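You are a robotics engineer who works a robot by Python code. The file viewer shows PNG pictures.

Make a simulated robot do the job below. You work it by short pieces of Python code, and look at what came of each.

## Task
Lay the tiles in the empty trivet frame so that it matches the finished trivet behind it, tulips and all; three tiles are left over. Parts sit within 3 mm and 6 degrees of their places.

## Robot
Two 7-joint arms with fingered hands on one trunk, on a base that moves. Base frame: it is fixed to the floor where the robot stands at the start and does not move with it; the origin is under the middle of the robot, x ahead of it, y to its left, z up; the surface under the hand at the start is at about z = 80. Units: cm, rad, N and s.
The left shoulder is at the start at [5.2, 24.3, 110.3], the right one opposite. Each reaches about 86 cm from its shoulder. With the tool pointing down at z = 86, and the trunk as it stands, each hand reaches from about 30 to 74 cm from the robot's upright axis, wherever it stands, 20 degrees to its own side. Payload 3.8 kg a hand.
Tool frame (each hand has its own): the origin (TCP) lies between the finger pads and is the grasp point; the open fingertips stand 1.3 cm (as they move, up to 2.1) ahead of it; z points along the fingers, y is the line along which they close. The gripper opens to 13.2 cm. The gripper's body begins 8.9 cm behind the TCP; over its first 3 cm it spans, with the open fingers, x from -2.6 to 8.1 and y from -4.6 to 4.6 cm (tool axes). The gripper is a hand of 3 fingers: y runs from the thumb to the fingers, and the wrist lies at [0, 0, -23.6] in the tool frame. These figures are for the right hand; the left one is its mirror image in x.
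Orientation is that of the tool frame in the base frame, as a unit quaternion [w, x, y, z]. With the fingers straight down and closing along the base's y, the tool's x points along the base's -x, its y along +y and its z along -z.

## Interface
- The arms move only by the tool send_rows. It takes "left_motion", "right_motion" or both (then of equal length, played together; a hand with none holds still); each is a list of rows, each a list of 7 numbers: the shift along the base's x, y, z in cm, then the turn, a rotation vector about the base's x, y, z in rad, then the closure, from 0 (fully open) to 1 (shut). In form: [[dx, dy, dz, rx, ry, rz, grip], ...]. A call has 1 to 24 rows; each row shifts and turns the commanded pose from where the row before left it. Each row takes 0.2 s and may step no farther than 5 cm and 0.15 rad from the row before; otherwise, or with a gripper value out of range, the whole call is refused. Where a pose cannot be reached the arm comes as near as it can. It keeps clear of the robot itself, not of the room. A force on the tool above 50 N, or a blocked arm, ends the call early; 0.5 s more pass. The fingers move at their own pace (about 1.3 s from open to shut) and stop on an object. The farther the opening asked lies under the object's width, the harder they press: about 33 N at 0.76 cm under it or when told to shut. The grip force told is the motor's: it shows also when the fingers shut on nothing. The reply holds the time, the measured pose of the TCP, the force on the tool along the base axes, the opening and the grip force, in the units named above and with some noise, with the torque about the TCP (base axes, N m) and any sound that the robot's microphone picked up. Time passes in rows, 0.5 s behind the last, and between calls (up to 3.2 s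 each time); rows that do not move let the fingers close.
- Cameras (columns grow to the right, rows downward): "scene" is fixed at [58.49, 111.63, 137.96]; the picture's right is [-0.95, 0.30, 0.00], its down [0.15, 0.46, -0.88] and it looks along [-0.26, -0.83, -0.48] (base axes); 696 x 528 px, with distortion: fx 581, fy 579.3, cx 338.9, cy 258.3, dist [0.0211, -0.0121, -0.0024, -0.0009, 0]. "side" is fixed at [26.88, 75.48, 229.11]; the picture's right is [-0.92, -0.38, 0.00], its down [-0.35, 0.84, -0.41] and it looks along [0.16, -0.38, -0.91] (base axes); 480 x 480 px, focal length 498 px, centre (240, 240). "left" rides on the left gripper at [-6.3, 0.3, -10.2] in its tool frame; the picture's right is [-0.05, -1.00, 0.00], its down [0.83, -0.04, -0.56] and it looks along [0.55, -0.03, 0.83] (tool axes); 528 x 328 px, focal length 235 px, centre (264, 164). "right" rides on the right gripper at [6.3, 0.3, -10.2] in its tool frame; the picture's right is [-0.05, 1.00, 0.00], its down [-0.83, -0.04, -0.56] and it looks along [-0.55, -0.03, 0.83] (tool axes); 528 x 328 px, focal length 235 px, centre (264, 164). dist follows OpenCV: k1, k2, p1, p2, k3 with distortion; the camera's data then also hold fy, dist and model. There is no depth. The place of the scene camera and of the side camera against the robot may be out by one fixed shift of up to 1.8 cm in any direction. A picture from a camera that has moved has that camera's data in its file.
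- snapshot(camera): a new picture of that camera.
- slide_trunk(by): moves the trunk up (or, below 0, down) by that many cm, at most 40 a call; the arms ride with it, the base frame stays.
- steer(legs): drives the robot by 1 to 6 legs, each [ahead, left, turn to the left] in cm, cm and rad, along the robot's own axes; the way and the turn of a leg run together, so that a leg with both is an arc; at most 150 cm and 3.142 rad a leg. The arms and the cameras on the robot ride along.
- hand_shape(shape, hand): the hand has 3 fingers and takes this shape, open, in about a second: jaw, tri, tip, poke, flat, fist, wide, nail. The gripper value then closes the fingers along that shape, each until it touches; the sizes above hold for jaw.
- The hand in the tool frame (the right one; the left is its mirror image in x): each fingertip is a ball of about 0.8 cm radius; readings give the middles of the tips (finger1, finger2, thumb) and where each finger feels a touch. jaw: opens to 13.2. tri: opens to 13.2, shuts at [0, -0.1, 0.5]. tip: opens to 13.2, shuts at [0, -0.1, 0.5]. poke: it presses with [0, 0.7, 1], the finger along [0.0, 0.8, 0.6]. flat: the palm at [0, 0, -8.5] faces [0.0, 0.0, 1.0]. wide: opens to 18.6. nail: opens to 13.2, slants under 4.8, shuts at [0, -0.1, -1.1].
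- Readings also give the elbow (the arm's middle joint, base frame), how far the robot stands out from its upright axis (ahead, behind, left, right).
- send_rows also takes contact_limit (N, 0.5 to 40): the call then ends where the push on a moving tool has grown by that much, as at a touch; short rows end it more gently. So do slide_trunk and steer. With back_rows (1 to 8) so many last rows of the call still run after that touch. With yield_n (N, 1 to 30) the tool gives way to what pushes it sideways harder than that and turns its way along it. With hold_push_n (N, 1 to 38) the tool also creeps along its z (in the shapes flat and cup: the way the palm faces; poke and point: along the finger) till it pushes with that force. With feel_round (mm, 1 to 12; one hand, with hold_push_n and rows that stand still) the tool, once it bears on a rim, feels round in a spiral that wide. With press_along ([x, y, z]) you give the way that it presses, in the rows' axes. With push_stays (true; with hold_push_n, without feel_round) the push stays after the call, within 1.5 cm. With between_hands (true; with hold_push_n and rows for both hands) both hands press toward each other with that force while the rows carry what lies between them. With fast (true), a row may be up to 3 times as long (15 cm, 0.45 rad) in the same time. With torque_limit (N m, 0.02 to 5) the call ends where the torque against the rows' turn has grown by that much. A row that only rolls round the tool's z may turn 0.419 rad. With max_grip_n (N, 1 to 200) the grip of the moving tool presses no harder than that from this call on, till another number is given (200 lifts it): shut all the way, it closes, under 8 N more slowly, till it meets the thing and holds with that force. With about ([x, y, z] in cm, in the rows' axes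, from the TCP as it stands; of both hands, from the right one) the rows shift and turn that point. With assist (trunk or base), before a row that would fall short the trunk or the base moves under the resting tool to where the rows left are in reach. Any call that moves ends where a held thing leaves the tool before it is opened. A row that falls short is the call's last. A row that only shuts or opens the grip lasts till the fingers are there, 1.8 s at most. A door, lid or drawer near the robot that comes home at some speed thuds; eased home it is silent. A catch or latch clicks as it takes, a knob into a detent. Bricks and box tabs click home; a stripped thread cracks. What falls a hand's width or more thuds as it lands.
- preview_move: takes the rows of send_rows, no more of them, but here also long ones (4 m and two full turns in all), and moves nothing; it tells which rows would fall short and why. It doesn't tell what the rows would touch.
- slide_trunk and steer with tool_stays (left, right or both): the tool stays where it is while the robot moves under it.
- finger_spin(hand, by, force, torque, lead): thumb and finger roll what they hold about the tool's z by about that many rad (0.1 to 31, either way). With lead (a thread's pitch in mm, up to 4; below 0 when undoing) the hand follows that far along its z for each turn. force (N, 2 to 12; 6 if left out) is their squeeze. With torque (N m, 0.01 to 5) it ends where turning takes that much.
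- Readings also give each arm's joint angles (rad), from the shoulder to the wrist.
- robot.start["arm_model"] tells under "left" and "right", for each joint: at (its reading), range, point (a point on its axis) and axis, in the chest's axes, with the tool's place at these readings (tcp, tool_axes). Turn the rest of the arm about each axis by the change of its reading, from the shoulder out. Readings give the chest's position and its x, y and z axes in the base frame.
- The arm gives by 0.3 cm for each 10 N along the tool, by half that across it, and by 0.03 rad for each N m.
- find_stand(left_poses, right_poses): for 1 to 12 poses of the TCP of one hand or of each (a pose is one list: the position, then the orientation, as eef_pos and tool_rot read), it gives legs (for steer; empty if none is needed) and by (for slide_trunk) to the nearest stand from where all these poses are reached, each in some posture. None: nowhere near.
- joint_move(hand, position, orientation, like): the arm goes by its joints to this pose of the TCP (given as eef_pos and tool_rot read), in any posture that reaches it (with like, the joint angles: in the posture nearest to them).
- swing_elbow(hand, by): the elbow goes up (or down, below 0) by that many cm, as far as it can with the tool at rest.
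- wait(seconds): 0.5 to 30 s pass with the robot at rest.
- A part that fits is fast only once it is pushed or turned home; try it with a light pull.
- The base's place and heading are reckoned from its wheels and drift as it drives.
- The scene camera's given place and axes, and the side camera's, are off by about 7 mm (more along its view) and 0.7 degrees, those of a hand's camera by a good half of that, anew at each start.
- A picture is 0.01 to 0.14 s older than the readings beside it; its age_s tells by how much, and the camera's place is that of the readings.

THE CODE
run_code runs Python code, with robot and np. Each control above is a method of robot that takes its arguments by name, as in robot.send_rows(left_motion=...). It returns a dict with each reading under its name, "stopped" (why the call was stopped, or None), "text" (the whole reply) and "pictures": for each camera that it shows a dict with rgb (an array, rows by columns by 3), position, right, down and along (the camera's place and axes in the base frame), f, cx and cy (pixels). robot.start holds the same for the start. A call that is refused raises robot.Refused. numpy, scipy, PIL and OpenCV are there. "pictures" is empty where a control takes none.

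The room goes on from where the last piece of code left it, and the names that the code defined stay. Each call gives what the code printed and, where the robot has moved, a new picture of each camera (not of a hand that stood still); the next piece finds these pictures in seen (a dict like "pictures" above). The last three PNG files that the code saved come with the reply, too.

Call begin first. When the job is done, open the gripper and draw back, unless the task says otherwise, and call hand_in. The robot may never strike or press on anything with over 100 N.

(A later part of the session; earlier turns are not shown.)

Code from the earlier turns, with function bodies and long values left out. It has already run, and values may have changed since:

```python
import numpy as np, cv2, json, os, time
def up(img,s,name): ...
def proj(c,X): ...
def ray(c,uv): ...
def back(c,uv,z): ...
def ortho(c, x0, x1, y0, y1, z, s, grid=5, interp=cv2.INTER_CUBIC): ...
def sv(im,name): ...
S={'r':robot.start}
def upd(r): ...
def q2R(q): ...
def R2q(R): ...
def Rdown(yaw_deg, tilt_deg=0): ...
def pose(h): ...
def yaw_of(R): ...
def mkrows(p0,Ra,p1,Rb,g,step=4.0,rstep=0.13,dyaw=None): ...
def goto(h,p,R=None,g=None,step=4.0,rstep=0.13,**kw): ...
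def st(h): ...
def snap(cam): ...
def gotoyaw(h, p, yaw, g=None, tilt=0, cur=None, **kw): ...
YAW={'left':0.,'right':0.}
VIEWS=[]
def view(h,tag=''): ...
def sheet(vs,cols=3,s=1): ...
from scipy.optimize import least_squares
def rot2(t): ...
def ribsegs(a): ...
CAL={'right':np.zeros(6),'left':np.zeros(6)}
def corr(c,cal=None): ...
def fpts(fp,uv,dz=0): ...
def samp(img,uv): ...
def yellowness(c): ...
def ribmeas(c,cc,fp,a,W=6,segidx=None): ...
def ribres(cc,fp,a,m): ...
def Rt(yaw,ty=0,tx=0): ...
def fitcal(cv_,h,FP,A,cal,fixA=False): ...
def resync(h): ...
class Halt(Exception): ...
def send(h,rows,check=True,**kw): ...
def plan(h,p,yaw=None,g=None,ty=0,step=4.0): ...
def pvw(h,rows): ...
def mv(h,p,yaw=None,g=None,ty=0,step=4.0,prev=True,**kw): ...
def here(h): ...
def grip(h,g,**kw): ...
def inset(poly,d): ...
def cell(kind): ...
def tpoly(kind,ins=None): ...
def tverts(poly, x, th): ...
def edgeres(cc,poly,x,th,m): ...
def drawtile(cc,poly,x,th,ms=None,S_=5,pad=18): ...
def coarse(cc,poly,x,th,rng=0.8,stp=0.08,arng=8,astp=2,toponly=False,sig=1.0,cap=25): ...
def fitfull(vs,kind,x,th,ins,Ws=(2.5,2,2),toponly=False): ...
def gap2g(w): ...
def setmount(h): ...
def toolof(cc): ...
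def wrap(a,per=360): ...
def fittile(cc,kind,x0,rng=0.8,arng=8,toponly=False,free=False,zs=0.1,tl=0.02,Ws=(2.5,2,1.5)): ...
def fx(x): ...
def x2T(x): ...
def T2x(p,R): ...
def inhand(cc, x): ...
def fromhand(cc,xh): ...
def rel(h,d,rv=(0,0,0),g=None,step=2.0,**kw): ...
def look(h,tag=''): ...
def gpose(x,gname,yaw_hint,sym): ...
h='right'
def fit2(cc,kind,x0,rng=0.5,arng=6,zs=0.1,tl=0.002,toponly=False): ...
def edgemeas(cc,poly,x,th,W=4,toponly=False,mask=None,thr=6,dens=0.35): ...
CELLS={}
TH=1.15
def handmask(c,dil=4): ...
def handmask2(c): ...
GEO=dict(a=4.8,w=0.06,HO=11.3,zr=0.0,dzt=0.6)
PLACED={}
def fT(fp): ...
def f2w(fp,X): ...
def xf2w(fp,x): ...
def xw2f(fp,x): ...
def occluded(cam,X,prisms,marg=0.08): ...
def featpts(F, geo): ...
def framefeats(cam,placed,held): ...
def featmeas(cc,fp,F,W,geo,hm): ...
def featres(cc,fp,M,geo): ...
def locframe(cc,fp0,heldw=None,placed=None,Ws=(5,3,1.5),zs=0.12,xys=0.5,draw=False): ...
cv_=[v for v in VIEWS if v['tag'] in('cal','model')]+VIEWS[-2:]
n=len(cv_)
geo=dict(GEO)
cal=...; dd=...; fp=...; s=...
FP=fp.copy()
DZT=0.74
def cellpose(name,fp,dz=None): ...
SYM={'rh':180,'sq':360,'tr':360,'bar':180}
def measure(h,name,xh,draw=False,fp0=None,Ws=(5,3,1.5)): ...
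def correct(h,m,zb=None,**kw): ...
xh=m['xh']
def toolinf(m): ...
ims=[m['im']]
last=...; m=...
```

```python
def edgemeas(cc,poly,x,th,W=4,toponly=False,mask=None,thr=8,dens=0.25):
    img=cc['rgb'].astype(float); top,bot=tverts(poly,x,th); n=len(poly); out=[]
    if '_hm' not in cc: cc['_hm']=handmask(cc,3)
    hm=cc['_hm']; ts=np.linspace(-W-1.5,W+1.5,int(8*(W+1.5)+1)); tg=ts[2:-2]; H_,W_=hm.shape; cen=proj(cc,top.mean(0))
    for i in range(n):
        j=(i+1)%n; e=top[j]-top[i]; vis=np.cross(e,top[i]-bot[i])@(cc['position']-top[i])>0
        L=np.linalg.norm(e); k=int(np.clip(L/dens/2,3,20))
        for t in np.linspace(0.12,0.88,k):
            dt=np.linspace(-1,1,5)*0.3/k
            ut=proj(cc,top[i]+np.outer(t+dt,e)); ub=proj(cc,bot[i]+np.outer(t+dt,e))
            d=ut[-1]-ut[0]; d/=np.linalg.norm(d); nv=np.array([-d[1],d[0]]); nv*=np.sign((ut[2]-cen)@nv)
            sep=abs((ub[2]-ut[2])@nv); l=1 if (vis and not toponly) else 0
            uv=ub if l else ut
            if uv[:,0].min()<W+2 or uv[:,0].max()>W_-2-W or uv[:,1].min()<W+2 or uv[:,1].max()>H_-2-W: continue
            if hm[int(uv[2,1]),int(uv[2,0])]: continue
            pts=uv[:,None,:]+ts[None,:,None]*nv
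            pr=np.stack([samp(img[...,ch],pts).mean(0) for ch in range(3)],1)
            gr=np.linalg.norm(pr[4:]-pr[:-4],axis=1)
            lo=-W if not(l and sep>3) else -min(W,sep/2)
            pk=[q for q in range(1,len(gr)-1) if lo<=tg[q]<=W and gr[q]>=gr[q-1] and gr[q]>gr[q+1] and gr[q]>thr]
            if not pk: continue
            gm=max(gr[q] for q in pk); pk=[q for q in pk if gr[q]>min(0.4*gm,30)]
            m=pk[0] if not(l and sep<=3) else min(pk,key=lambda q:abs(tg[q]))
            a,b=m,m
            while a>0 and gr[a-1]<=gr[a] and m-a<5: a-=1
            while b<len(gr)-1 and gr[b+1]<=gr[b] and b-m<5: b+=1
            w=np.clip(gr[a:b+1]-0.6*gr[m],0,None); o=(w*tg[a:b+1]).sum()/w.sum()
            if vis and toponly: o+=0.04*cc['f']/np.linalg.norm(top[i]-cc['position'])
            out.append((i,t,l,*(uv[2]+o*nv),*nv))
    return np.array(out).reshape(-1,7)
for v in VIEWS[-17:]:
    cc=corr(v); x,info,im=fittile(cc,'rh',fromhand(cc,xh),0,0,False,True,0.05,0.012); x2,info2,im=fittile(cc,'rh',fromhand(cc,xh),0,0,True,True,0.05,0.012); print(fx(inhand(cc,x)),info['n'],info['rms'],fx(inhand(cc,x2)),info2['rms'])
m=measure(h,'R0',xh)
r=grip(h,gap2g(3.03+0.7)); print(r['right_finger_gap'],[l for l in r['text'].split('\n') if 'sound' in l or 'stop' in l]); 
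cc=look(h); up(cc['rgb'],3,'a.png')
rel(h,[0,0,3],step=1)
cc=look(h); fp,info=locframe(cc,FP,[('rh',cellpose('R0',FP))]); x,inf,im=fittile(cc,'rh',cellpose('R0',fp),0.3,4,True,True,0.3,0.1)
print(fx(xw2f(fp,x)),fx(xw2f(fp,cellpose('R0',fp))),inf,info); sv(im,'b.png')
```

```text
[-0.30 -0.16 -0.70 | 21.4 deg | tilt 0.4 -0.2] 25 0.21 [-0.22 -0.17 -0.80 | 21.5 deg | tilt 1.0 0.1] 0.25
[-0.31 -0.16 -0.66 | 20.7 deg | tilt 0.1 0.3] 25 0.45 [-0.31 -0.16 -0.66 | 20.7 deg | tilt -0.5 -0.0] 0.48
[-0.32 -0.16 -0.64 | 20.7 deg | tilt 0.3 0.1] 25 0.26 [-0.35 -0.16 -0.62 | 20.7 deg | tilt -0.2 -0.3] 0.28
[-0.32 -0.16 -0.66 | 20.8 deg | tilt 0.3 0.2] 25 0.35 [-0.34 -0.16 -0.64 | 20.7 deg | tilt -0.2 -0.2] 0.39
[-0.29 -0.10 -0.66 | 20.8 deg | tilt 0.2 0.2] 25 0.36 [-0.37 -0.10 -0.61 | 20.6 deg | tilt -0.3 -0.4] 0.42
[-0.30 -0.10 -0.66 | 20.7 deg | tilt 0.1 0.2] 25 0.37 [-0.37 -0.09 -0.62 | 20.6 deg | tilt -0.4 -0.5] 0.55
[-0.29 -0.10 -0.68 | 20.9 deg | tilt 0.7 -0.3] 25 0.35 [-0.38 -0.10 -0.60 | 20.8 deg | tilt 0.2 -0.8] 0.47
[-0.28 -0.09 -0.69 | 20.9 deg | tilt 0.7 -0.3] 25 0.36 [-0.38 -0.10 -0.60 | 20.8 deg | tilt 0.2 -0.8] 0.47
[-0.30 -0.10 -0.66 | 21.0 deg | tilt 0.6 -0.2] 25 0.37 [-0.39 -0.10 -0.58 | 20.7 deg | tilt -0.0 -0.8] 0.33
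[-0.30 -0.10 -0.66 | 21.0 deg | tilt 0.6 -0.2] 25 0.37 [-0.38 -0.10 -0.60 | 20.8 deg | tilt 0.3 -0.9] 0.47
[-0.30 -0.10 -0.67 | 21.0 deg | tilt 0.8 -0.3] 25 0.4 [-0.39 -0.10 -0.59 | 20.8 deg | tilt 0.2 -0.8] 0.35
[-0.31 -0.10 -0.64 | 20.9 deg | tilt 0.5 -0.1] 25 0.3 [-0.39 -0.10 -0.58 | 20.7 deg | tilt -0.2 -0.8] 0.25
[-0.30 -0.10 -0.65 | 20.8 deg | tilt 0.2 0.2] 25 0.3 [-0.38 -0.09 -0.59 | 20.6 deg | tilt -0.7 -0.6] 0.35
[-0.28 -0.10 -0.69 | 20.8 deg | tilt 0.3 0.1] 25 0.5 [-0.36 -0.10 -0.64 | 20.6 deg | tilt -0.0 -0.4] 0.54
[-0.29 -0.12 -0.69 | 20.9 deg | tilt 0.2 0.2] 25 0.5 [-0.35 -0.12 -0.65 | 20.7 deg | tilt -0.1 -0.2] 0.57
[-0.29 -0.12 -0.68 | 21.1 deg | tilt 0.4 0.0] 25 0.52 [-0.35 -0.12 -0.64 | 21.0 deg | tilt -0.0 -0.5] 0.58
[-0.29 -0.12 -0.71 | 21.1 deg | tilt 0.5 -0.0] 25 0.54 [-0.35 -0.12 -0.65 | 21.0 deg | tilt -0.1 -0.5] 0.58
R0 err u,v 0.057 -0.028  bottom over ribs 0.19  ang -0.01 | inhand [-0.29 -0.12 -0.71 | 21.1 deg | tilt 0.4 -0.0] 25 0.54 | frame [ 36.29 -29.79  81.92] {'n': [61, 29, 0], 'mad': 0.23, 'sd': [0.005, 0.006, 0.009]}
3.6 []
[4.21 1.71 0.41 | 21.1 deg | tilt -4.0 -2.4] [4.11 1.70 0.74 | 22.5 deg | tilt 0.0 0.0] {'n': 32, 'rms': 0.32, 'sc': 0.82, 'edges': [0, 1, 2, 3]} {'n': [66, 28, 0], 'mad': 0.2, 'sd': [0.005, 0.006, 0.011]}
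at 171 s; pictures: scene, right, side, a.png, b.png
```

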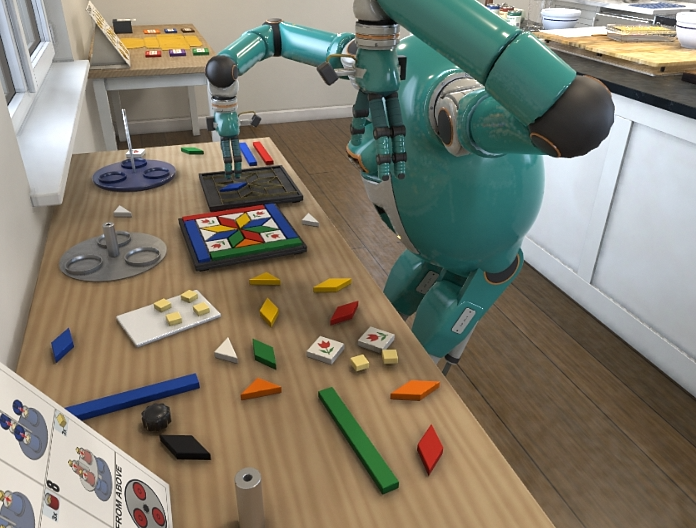

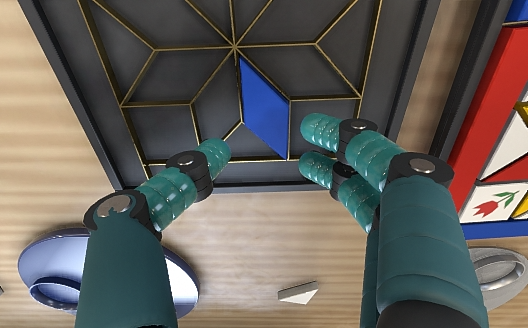

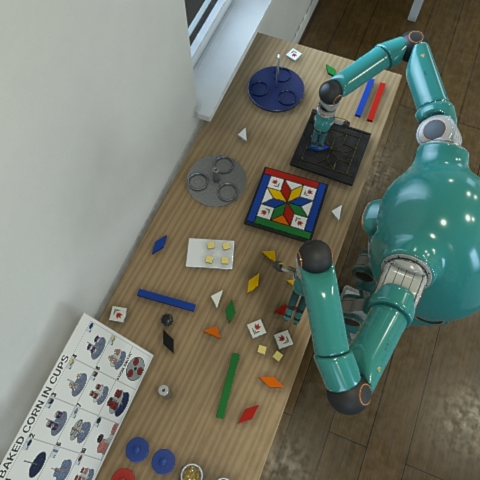

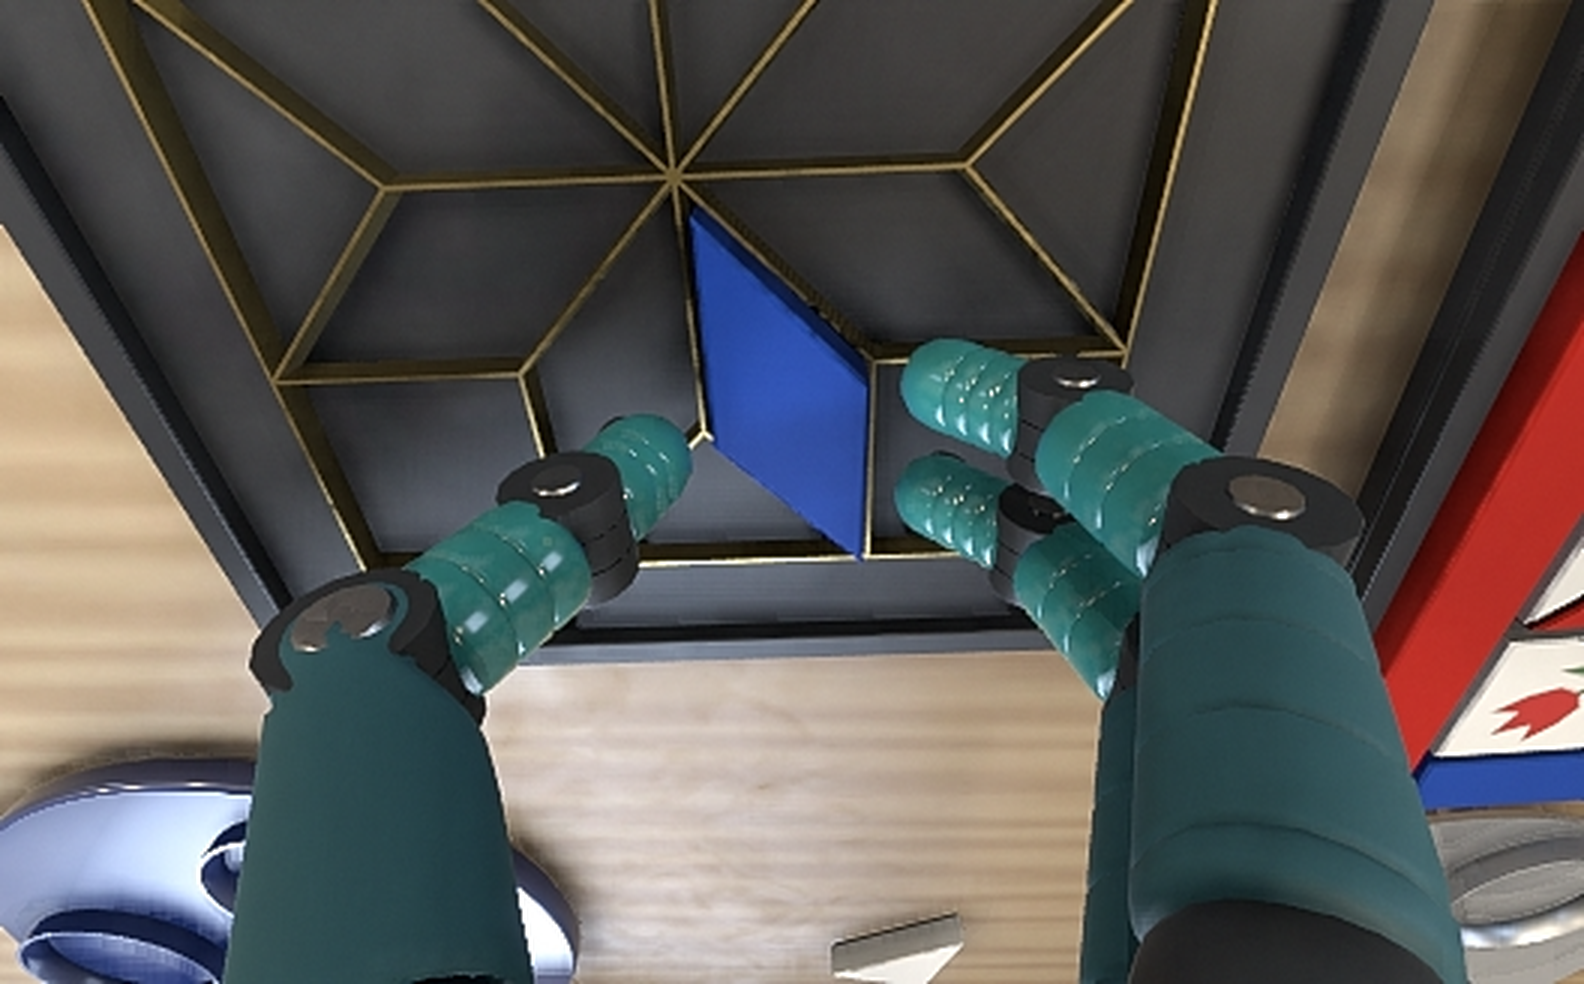

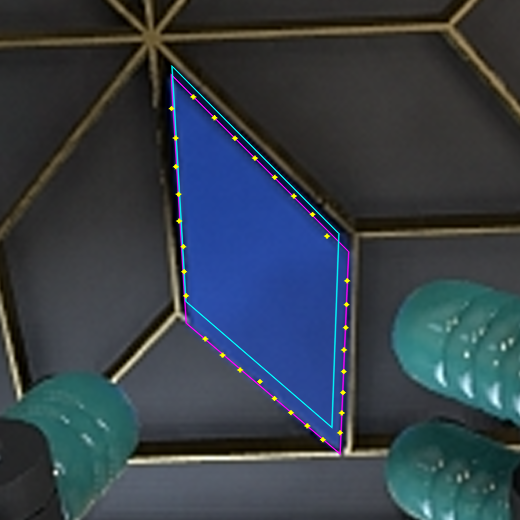

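```python
def multifit(views,name,x0=None,rng=0.25):
    # views: list of (cc,fp); result in frame coordinates, top face only, free size
    kind=CELLS[name][0]
    x=xw2f(FP,cellpose(name,FP)) if x0 is None else np.array(x0,float); ins=0.22
    xs=[xw2f(fp,coarse(cc,tpoly(kind,ins),xf2w(fp,x),TH,rng=rng,stp=0.05,arng=3 if kind!='bar' else 0.5,astp=1.5 if kind!='bar' else 0.5,toponly=True)[0]) for cc,fp in views]
    for it,W in enumerate((2.5,2,1.5)):
        ms=[edgemeas(cc,tpoly(kind,ins),xf2w(fp,xs[i] if it==0 else x),TH,W,True,thr=14) for i,(cc,fp) in enumerate(views)]
        def f(p): return np.concatenate([edgeres(cc,tpoly(kind,p[6]),xf2w(fp,p[:6]),TH,m)/0.3 for (cc,fp),m in zip(views,ms)]+[[(p[6]-0.22)/0.02,(p[2]-DZT)/0.5],p[4:6]/0.15,(p[:2]-x[:2])/1,[(p[3]-x[3])/0.3]])
        s=least_squares(f,np.r_[x,ins],loss='soft_l1',f_scale=1.0); x=s.x[:6]; ins=s.x[6]
    t=xw2f(FP,cellpose(name,FP)); top,_=tverts(tpoly(kind),x,TH)
    print('%s off %.2f %.2f z %.2f ang %.1f tilt %.1f %.1f corners z %s ins %.2f mad %.2f n %s'%(name,*(x[:2]-t[:2]),x[2],wrap(np.degrees(x[3]-t[3]),SYM[kind]),*np.degrees(x[4:6]),np.round(top[:,2],2),ins,np.median(abs(s.fun))*0.3,[len(m) for m in ms]))
    return x,[drawtile(cc,tpoly(kind,ins),xf2w(fp,x),TH,m) for (cc,fp),m in zip(views,ms)]
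V=[(cc,fp)]
grip(h,0.0)
for yaw in (100,-110):
    mv(h,[*cellpose('R0',FP)[:2],88],yaw); cc=look(h); fp,info=locframe(cc,FP,[('rh',cellpose('R0',FP))]); print(np.round(fp,3),info); V.append((cc,fp))
x,ims=multifit(V,'R0'); sv(np.hstack(ims),'a.png')
```

```text
[ 3.6585e+01 -2.9685e+01  8.2024e+01  1.3000e-02  4.0000e-03  1.0000e-03] {'n': [95, 42, 0], 'mad': 0.11, 'sd': [0.004, 0.004, 0.008]}
[ 3.6406e+01 -2.9766e+01  8.1971e+01  1.3000e-02 -2.0000e-03  2.0000e-03] {'n': [129, 55, 0], 'mad': 0.11, 'sd': [0.004, 0.004, 0.007]}
R0 off 0.08 0.06 z 0.61 ang -0.8 tilt -1.0 -0.6 corners z [0.62 0.58 0.6  0.64] ins 0.16 mad 0.09 n [32, 32, 32]
at 183 s; pictures: scene, right, side, a.png
```

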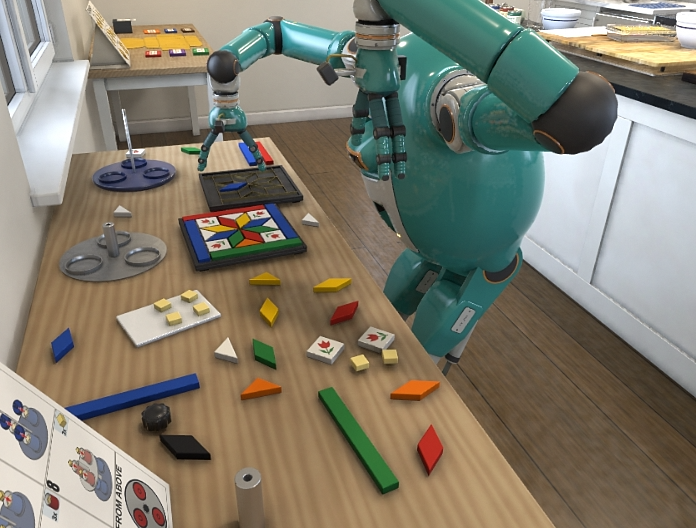

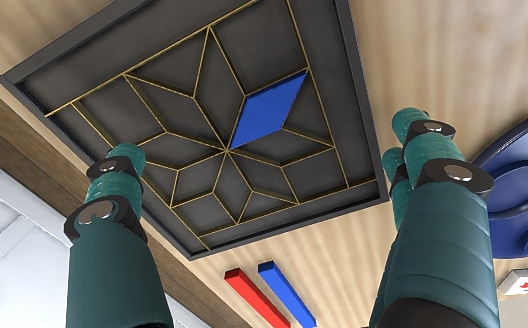

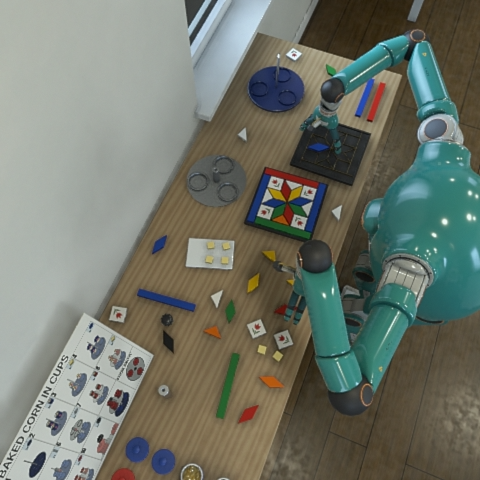

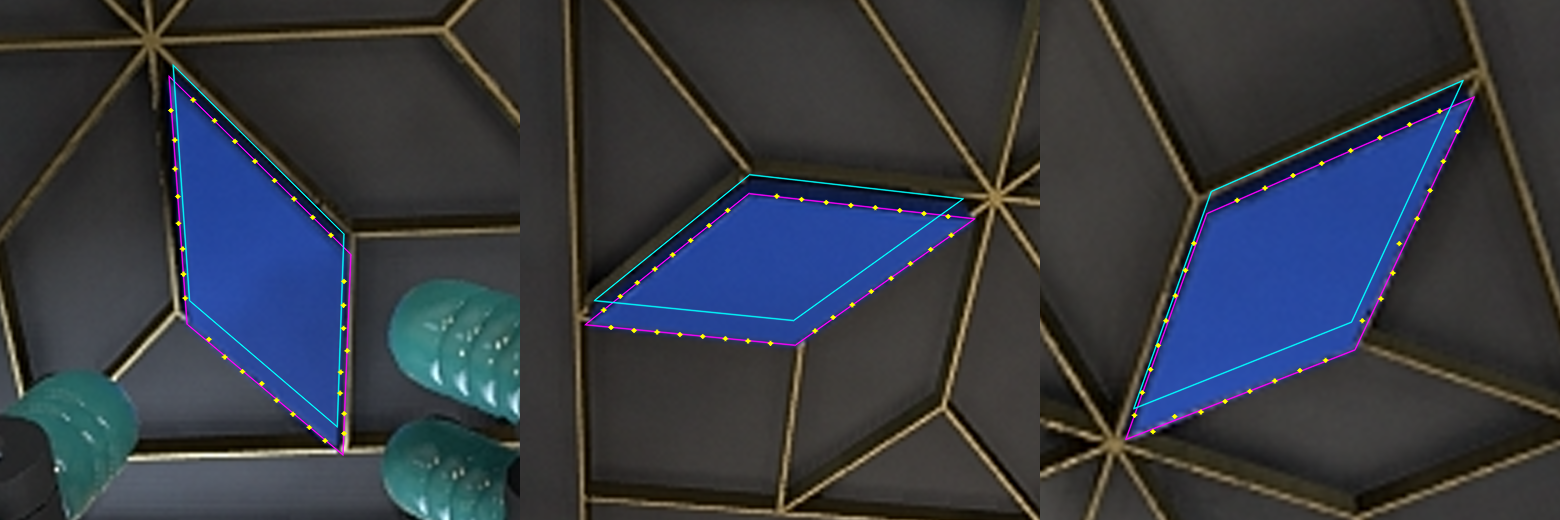

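```python
DZT=0.63; PLACED['R0']=x
q=R2q(Rt(0))
for hh,pts in [('right',[(50,-70),(72,-73),(68,-23.4),(26,-8),(33,-57),(28,-57),(27,-31),(29,10),(33,12),(42,12),(53,-20)]),('left',[(76,26),(77,51.5),(65,42),(29.5,63),(27.5,40),(29.5,22),(29,10),(33,12),(26,-8),(53,-20),(38,58)])]:
    for p in pts:
        r=robot.find_stand(**{hh+'_poses':[[p[0],p[1],81.7,*q],[p[0],p[1],86,*q]]})
        print(hh,p,r['text'].replace('\n',' | '))
sv(ortho(snap('side'),10,90,-90,90,80.5,9,10),'a.png')
```

```text
right (50, -70) legs: [[15.0, -7.5, 0.0]] | by: 0.0
right (72, -73) legs: [[15.0, -30.0, 0.0], [0.0, 0.0, 0.262]] | by: 0.0
right (68, -23.4) legs: [[15.0, 0.0, 0.0]] | by: 0.0
right (26, -8) legs: [] | by: 0.0
right (33, -57) legs: [] | by: 0.0
right (28, -57) legs: [] | by: 0.0
right (27, -31) legs: [] | by: 0.0
right (29, 10) legs: [] | by: 0.0
right (33, 12) legs: [] | by: 0.0
right (42, 12) legs: [] | by: 0.0
right (53, -20) legs: [] | by: 0.0
left (76, 26) legs: [[15.0, 0.0, 0.0], [0.0, 0.0, -0.262]] | by: 0.0
left (77, 51.5) legs: [[15.0, 15.0, 0.0], [0.0, 0.0, -0.524]] | by: 0.0
left (65, 42) legs: [[15.0, 0.0, 0.0]] | by: 0.0
left (29.5, 63) legs: [] | by: 0.0
left (27.5, 40) legs: [] | by: 0.0
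left (29.5, 22) legs: [] | by: 0.0
left (29, 10) legs: [] | by: 0.0
left (33, 12) legs: [] | by: 0.0
left (26, -8) legs: [] | by: 0.0
left (53, -20) legs: [[15.0, -7.5, 0.0]] | by: 0.0
left (38, 58) legs: [] | by: 0.0
at 183 s; pictures: scene, side, a.png
```

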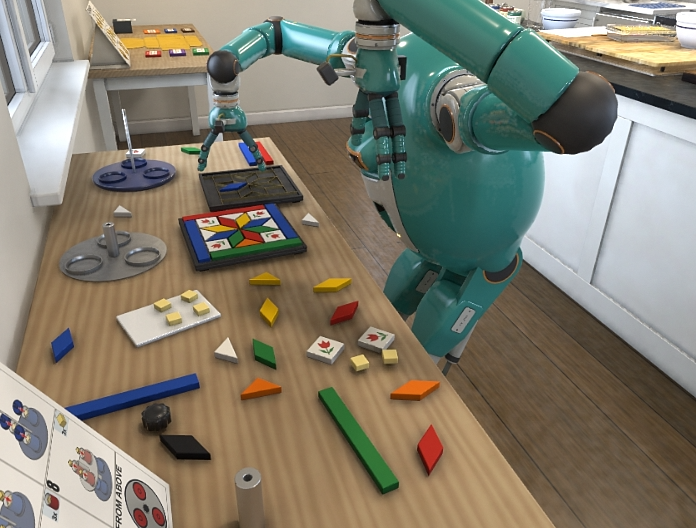

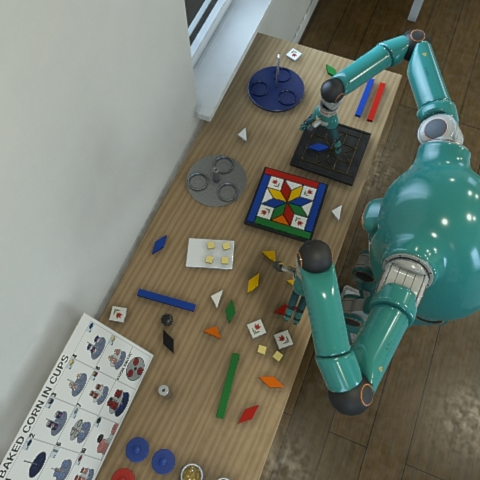

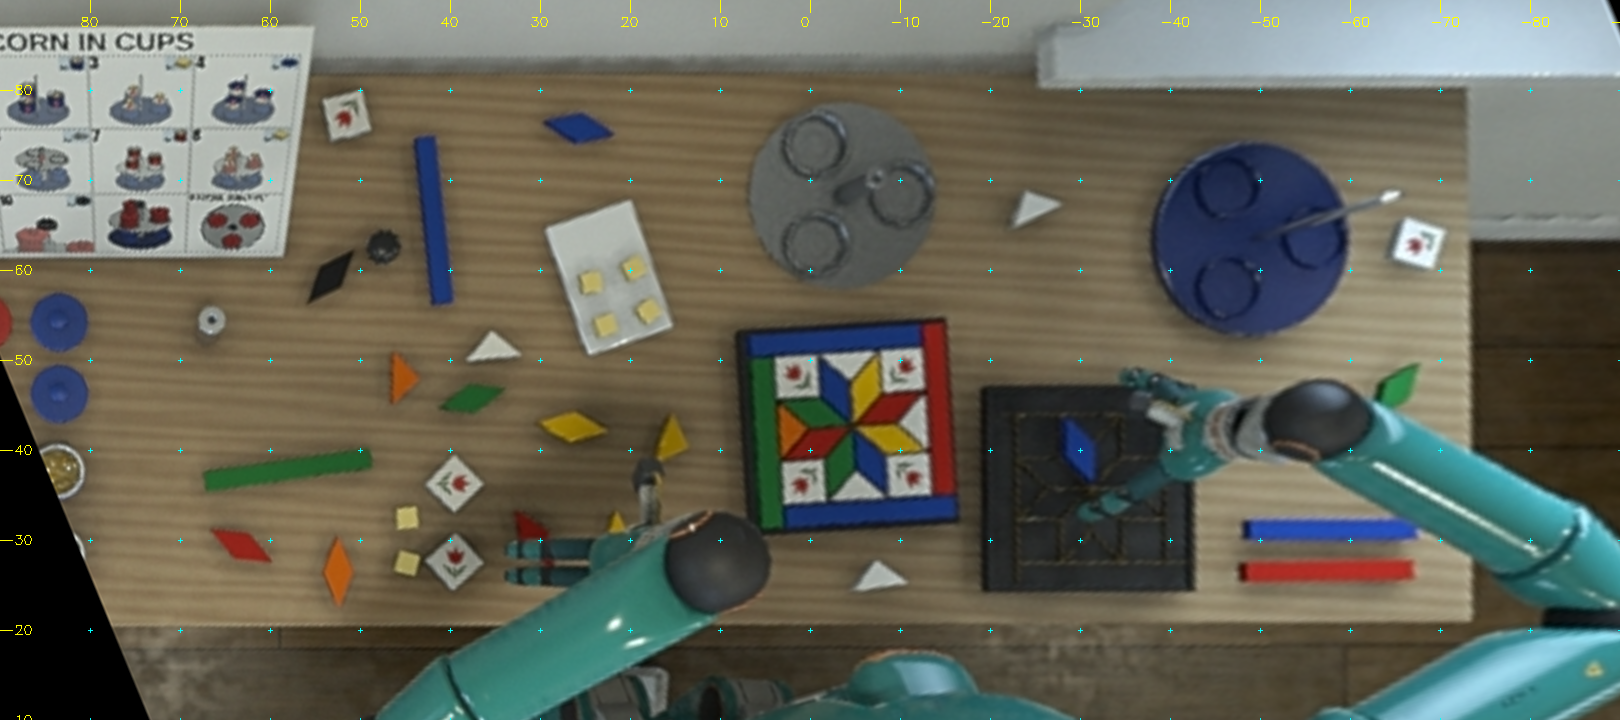

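```python
def sideplane(c,y,x0=-35,x1=45,z0=20,z1=130,s=10):
    xs=x1-(np.arange(int((x1-x0)*s))+.5)/s; zs=z1-(np.arange(int((z1-z0)*s))+.5)/s
    Z,X=np.meshgrid(zs,xs,indexing='ij'); uv=proj(c,np.stack([X,np.full_like(X,y),Z],-1)).astype(np.float32)-.5
    im=cv2.remap(c['rgb'],uv[...,0],uv[...,1],cv2.INTER_CUBIC)
    for x in range(-30,45,10):
        cv2.putText(im,str(x),(int((x1-x)*s)-8,14),0,0.5,(255,255,0),1)
        for z in range(z0,z1,10): cv2.drawMarker(im,(int((x1-x)*s),int((z1-z)*s)),(255,255,0),cv2.MARKER_CROSS,7,1)
    for z in range(z0,z1,10): cv2.putText(im,str(z),(2,int((z1-z)*s)),0,0.5,(255,255,0),1)
    return im
sc=snap('scene'); sv(np.hstack([sideplane(sc,0),sideplane(sc,10)]),'a.png')
up(sheet([VIEWS[3],VIEWS[4],VIEWS[7],VIEWS[8]],2),1.5,'b.png')
mv(h,[40,-28,92],0)
for p in [(68,-23.4,82),(66,-23.4,82),(64,-23.4,82),(48,-65,82)]:
    print(p,pvw(h,plan(h,p,0)[0]))
```

```text
(68, -23.4, 82) every row is in reach
right fingertips at the last pose, as now bent (base frame): [[66.8, -16.0, 81.6], [69.2, -16.0, 81.6], [68.0, -30.9, 81.6]]
(66, -23.4, 82) every row is in reach
right fingertips at the last pose, as now bent (base frame): [[64.8, -16.0, 81.6], [67.2, -16.0, 81.6], [66.0, -30.9, 81.6]]
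(64, -23.4, 82) every row is in reach
right fingertips at the last pose, as now bent (base frame): [[62.8, -16.1, 81.6], [65.2, -16.1, 81.6], [64.0, -31.0, 81.6]]
(48, -65, 82) every row is in reach
right fingertips at the last pose, as now bent (base frame): [[46.8, -57.7, 81.6], [49.2, -57.7, 81.6], [48.0, -72.6, 81.6]]
at 186 s; pictures: scene, right, side, a.png, b.png
```

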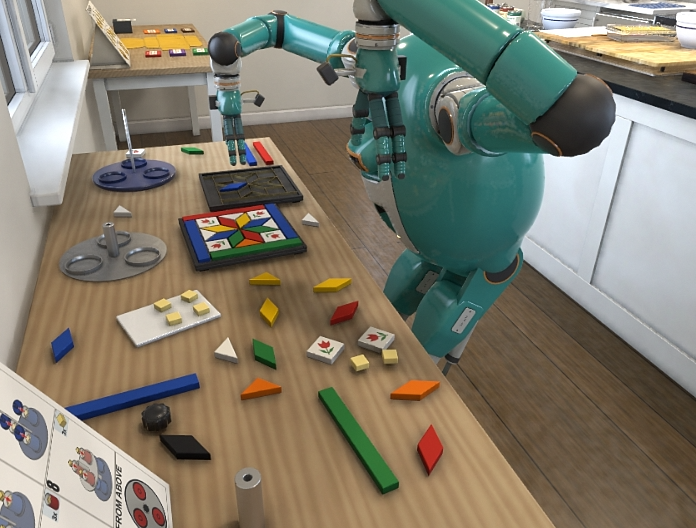

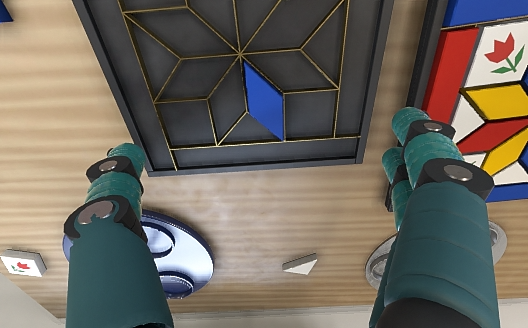

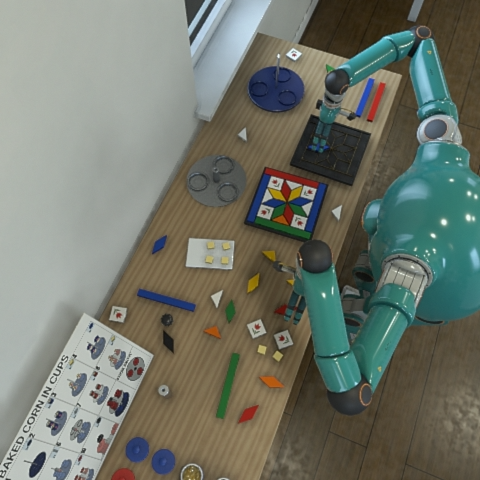

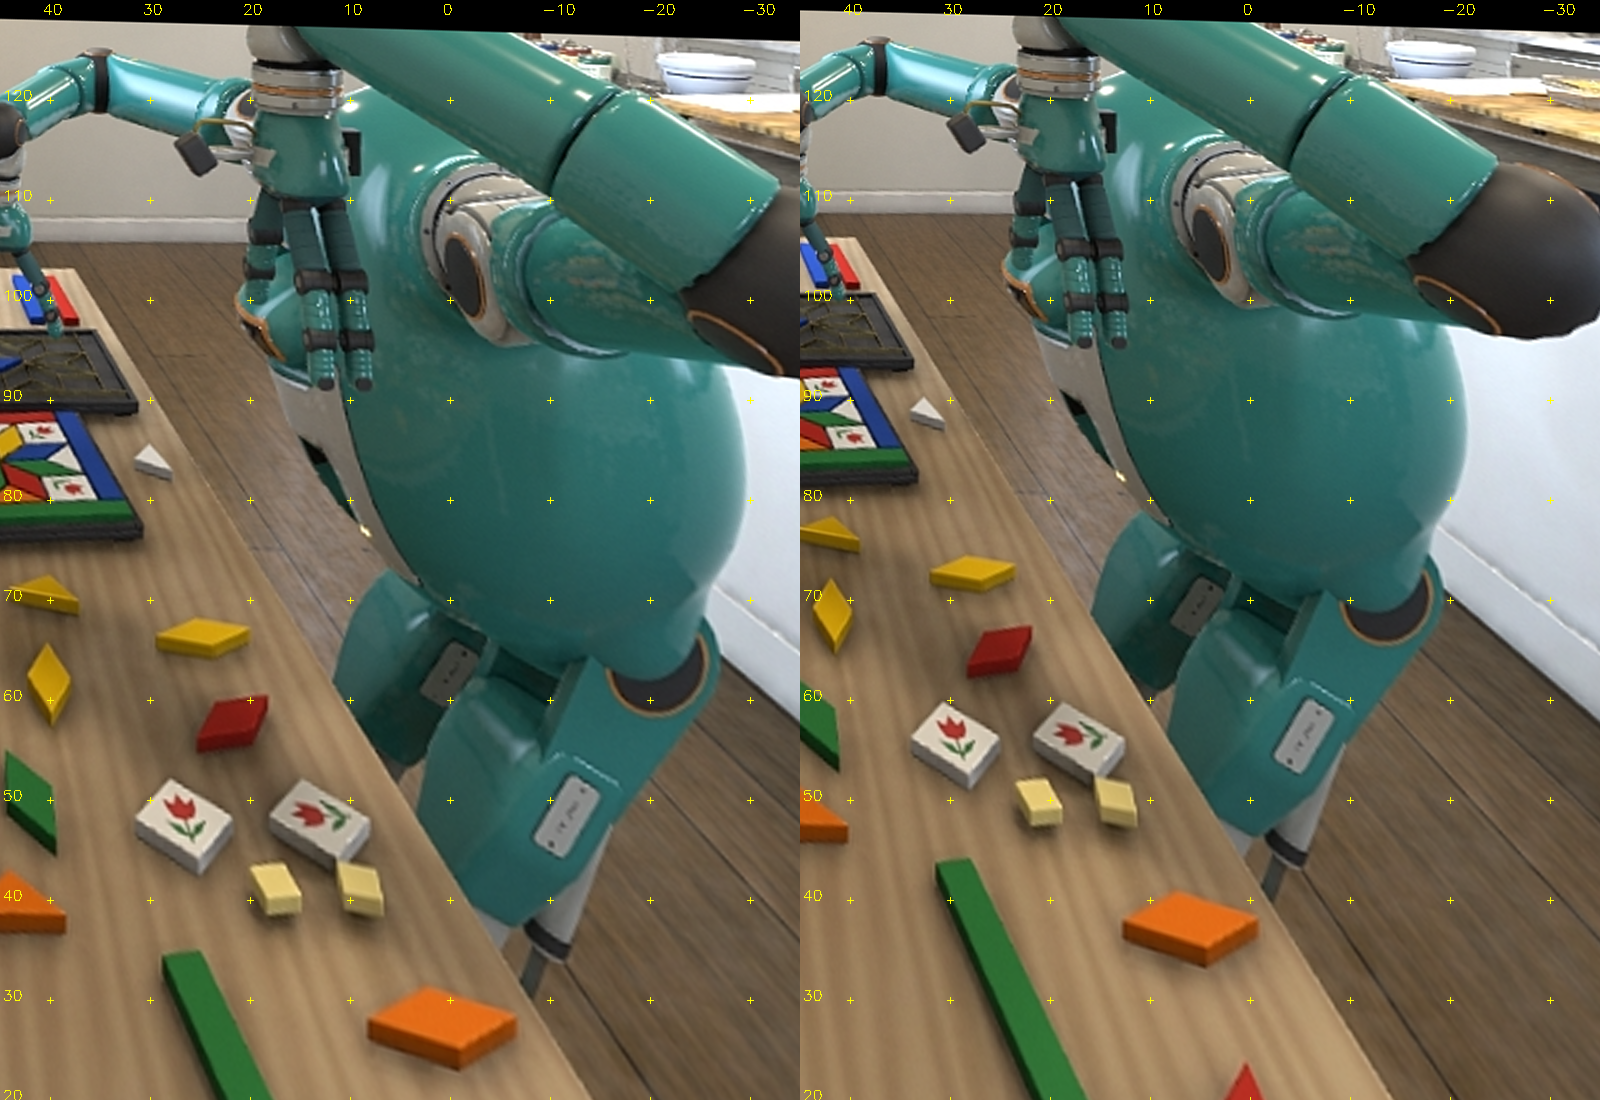

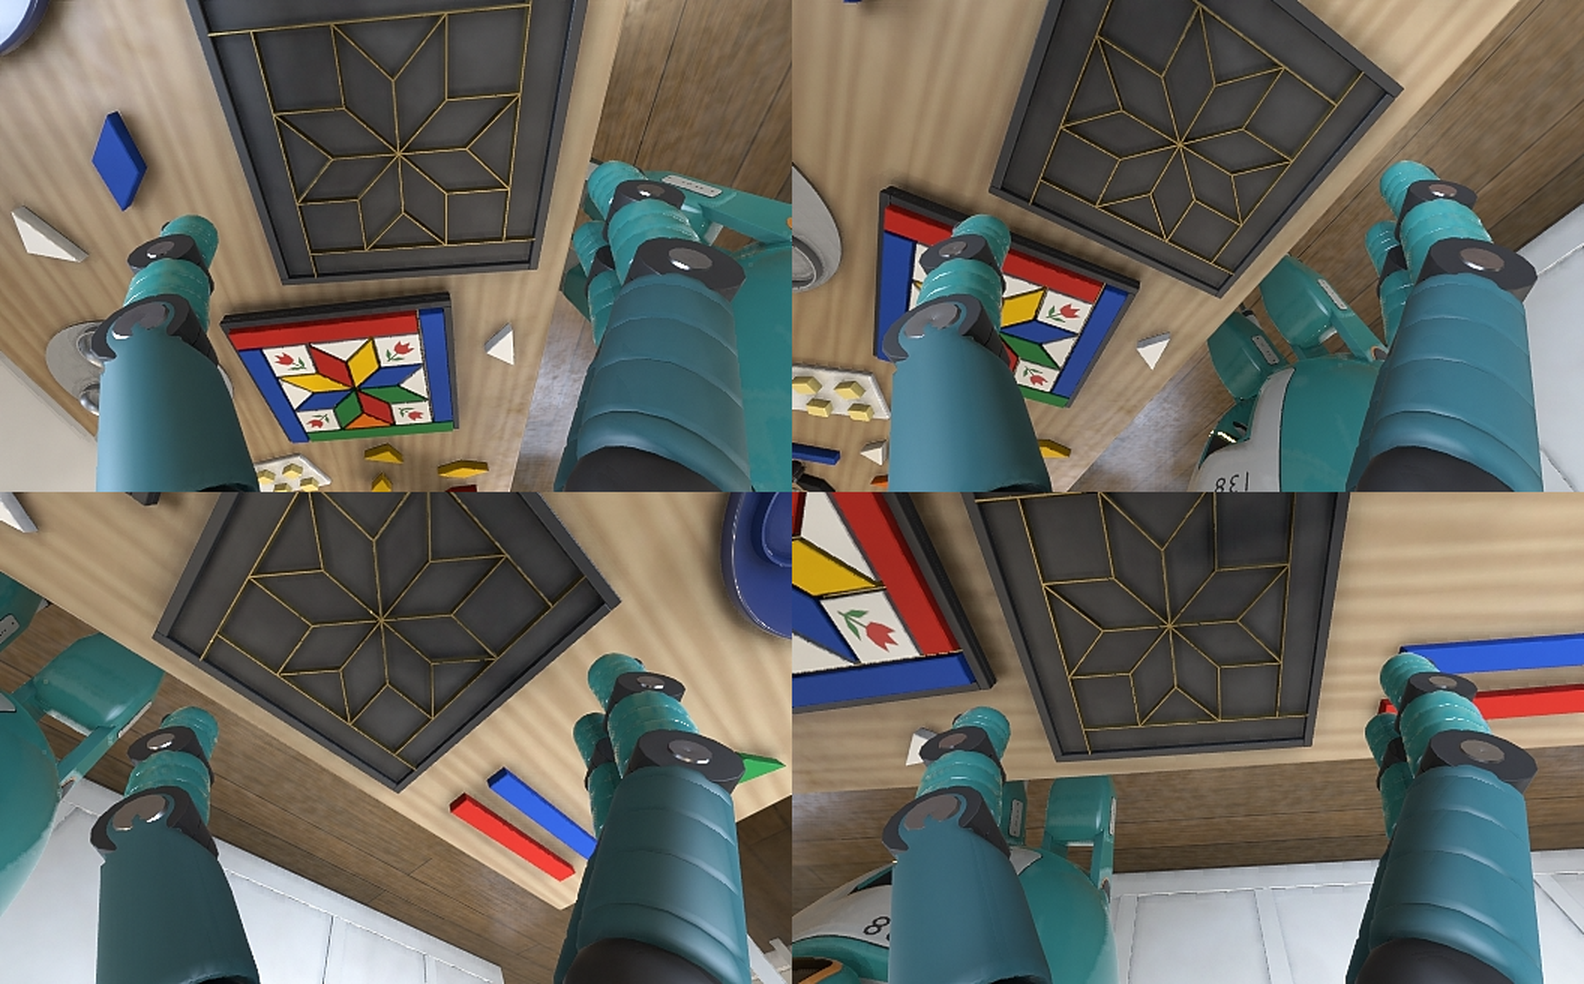

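```python
mv('right',[38,-32,98],0)
h='left'; resync(h); YAW[h]=0
mv(h,[38,34,104],0); print([l for l in S['r']['text'].split('\n') if 'allow' in l])
nL=len(VIEWS)
for p,yaw,ty in [([42,34,100],0,0),([40,34,93],0,0),([38,35,94],60,0),([37,34,94],-70,0),([36,33,94],-120,0),([36,33,95],120,0),([35,33,95],180,0),([37,26,96],180,0),([37,44,96],180,0),([38,50,98],0,0),([38,33,96],0,-20),([44,33,96],0,15)]:
    try: mv(h,p,yaw,ty=ty); view(h,'cal'); st(h)
    except Halt as e: print('skip',p,yaw,str(e)[:200])
sv(sheet(VIEWS[nL:]),'a.png')
sv(np.hstack([ortho(corr(VIEWS[nL+i]),20,60,12,68,81.1,14,5) for i in (0,6)]),'b.png')
```

```text
["left joints allow a turn about the tool's z of: [2.094, -4.189]"]
left pos [42.11 33.99 99.9 ] yaw -0.0 z [ 0.  0. -1.] gap 13.2 gf 0.0 F [-0.5, 0.2, 0.0] q [-0.195, 2.253, 0.621, 1.899, -1.025, 1.333, -0.967] elb [16.36, 48.24, 129.07] base [0.23, -0.2, -0.003]
left pos [40.07 33.9  93.02] yaw -0.0 z [ 0.  0. -1.] gap 13.2 gf 0.1 F [0.7, 0.0, 0.4] q [-0.279, 2.229, 0.546, 2.035, -1.141, 1.152, -0.892] elb [17.03, 49.24, 127.57] base [0.23, -0.2, -0.003]
left pos [37.94 34.76 94.07] yaw 59.8 z [-0.008 -0.002 -1.   ] gap 13.2 gf 0.0 F [0.1, 0.2, 0.4] q [-0.075, 2.149, 0.407, 2.107, -1.152, 1.225, 0.159] elb [14.48, 50.73, 126.84] base [0.23, -0.2, -0.003]
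left pos [36.92 33.83 94.04] yaw -70.0 z [ 0.002  0.003 -1.   ] gap 13.2 gf 0.0 F [-0.6, 0.1, 0.3] q [-0.143, 2.1, 0.52, 2.157, -1.204, 1.265, -2.035] elb [14.05, 51.57, 125.7] base [0.23, -0.2, -0.003]
left pos [36.11 32.95 94.07] yaw -120.1 z [ 0.002  0.004 -1.   ] gap 13.2 gf 0.1 F [-0.6, -0.1, 0.2] q [-0.152, 2.084, 0.552, 2.201, -1.215, 1.278, -2.861] elb [14.33, 51.69, 125.24] base [0.23, -0.2, -0.003]
left pos [36.05 32.84 94.8 ] yaw 119.9 z [ 0.002 -0.001 -1.   ] gap 13.2 gf 0.0 F [0.3, 0.3, 0.4] q [0.002, 2.136, 0.382, 2.203, -1.161, 1.234, 1.297] elb [13.77, 50.95, 127.09] base [0.23, -0.2, -0.003]
left pos [35.04 33.03 95.07] yaw 179.9 z [ 0.     0.002 -1.   ] gap 13.2 gf 0.2 F [-0.4, 0.5, 0.0] q [0.154, 2.122, 0.255, 2.246, -1.155, 1.246, 2.356] elb [13.17, 51.15, 126.91] base [0.23, -0.2, -0.003]
left pos [36.99 25.95 95.85] yaw 179.9 z [ 0.     0.002 -1.   ] gap 13.2 gf 0.1 F [-0.2, 0.4, 0.0] q [-0.089, 2.423, 0.501, 2.194, -0.981, 1.059, 2.428] elb [17.46, 44.35, 132.65] base [0.23, -0.2, -0.003]
left pos [37.11 43.83 95.68] yaw 179.9 z [ 0.002 -0.004 -1.   ] gap 13.2 gf 0.1 F [0.1, -0.8, -0.8] q [0.148, 1.691, 0.436, 1.998, -1.389, 1.707, 2.091] elb [10.0, 56.14, 114.75] base [0.23, -0.2, -0.003]
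left pos [38.04 49.95 98.11] yaw -0.1 z [ 0.     0.002 -1.   ] gap 13.2 gf 0.0 F [-0.2, 0.0, 0.5] q [0.14, 1.674, 0.49, 1.796, -1.428, 1.796, -1.26] elb [9.89, 56.15, 114.7] base [0.23, -0.2, -0.003]
left pos [37.96 32.77 96.18] yaw 0.2 z [ 0.344  0.008 -0.939] gap 13.2 gf 0.0 F [-0.2, -0.5, 0.7] q [0.119, 1.763, 0.543, 2.423, -1.559, 1.412, -0.583] elb [10.48, 55.53, 116.52] base [0.23, -0.2, -0.003]
left pos [44.   32.99 96.05] yaw 0.1 z [-0.26   0.002 -0.966] gap 13.2 gf 0.0 F [-0.8, 0.2, 0.1] q [-0.463, 2.519, 0.648, 1.592, -0.771, 1.401, -1.171] elb [23.88, 42.46, 129.19] base [0.23, -0.2, -0.003]
at 223 s; pictures: scene, right, left, side, a.png, b.png
```

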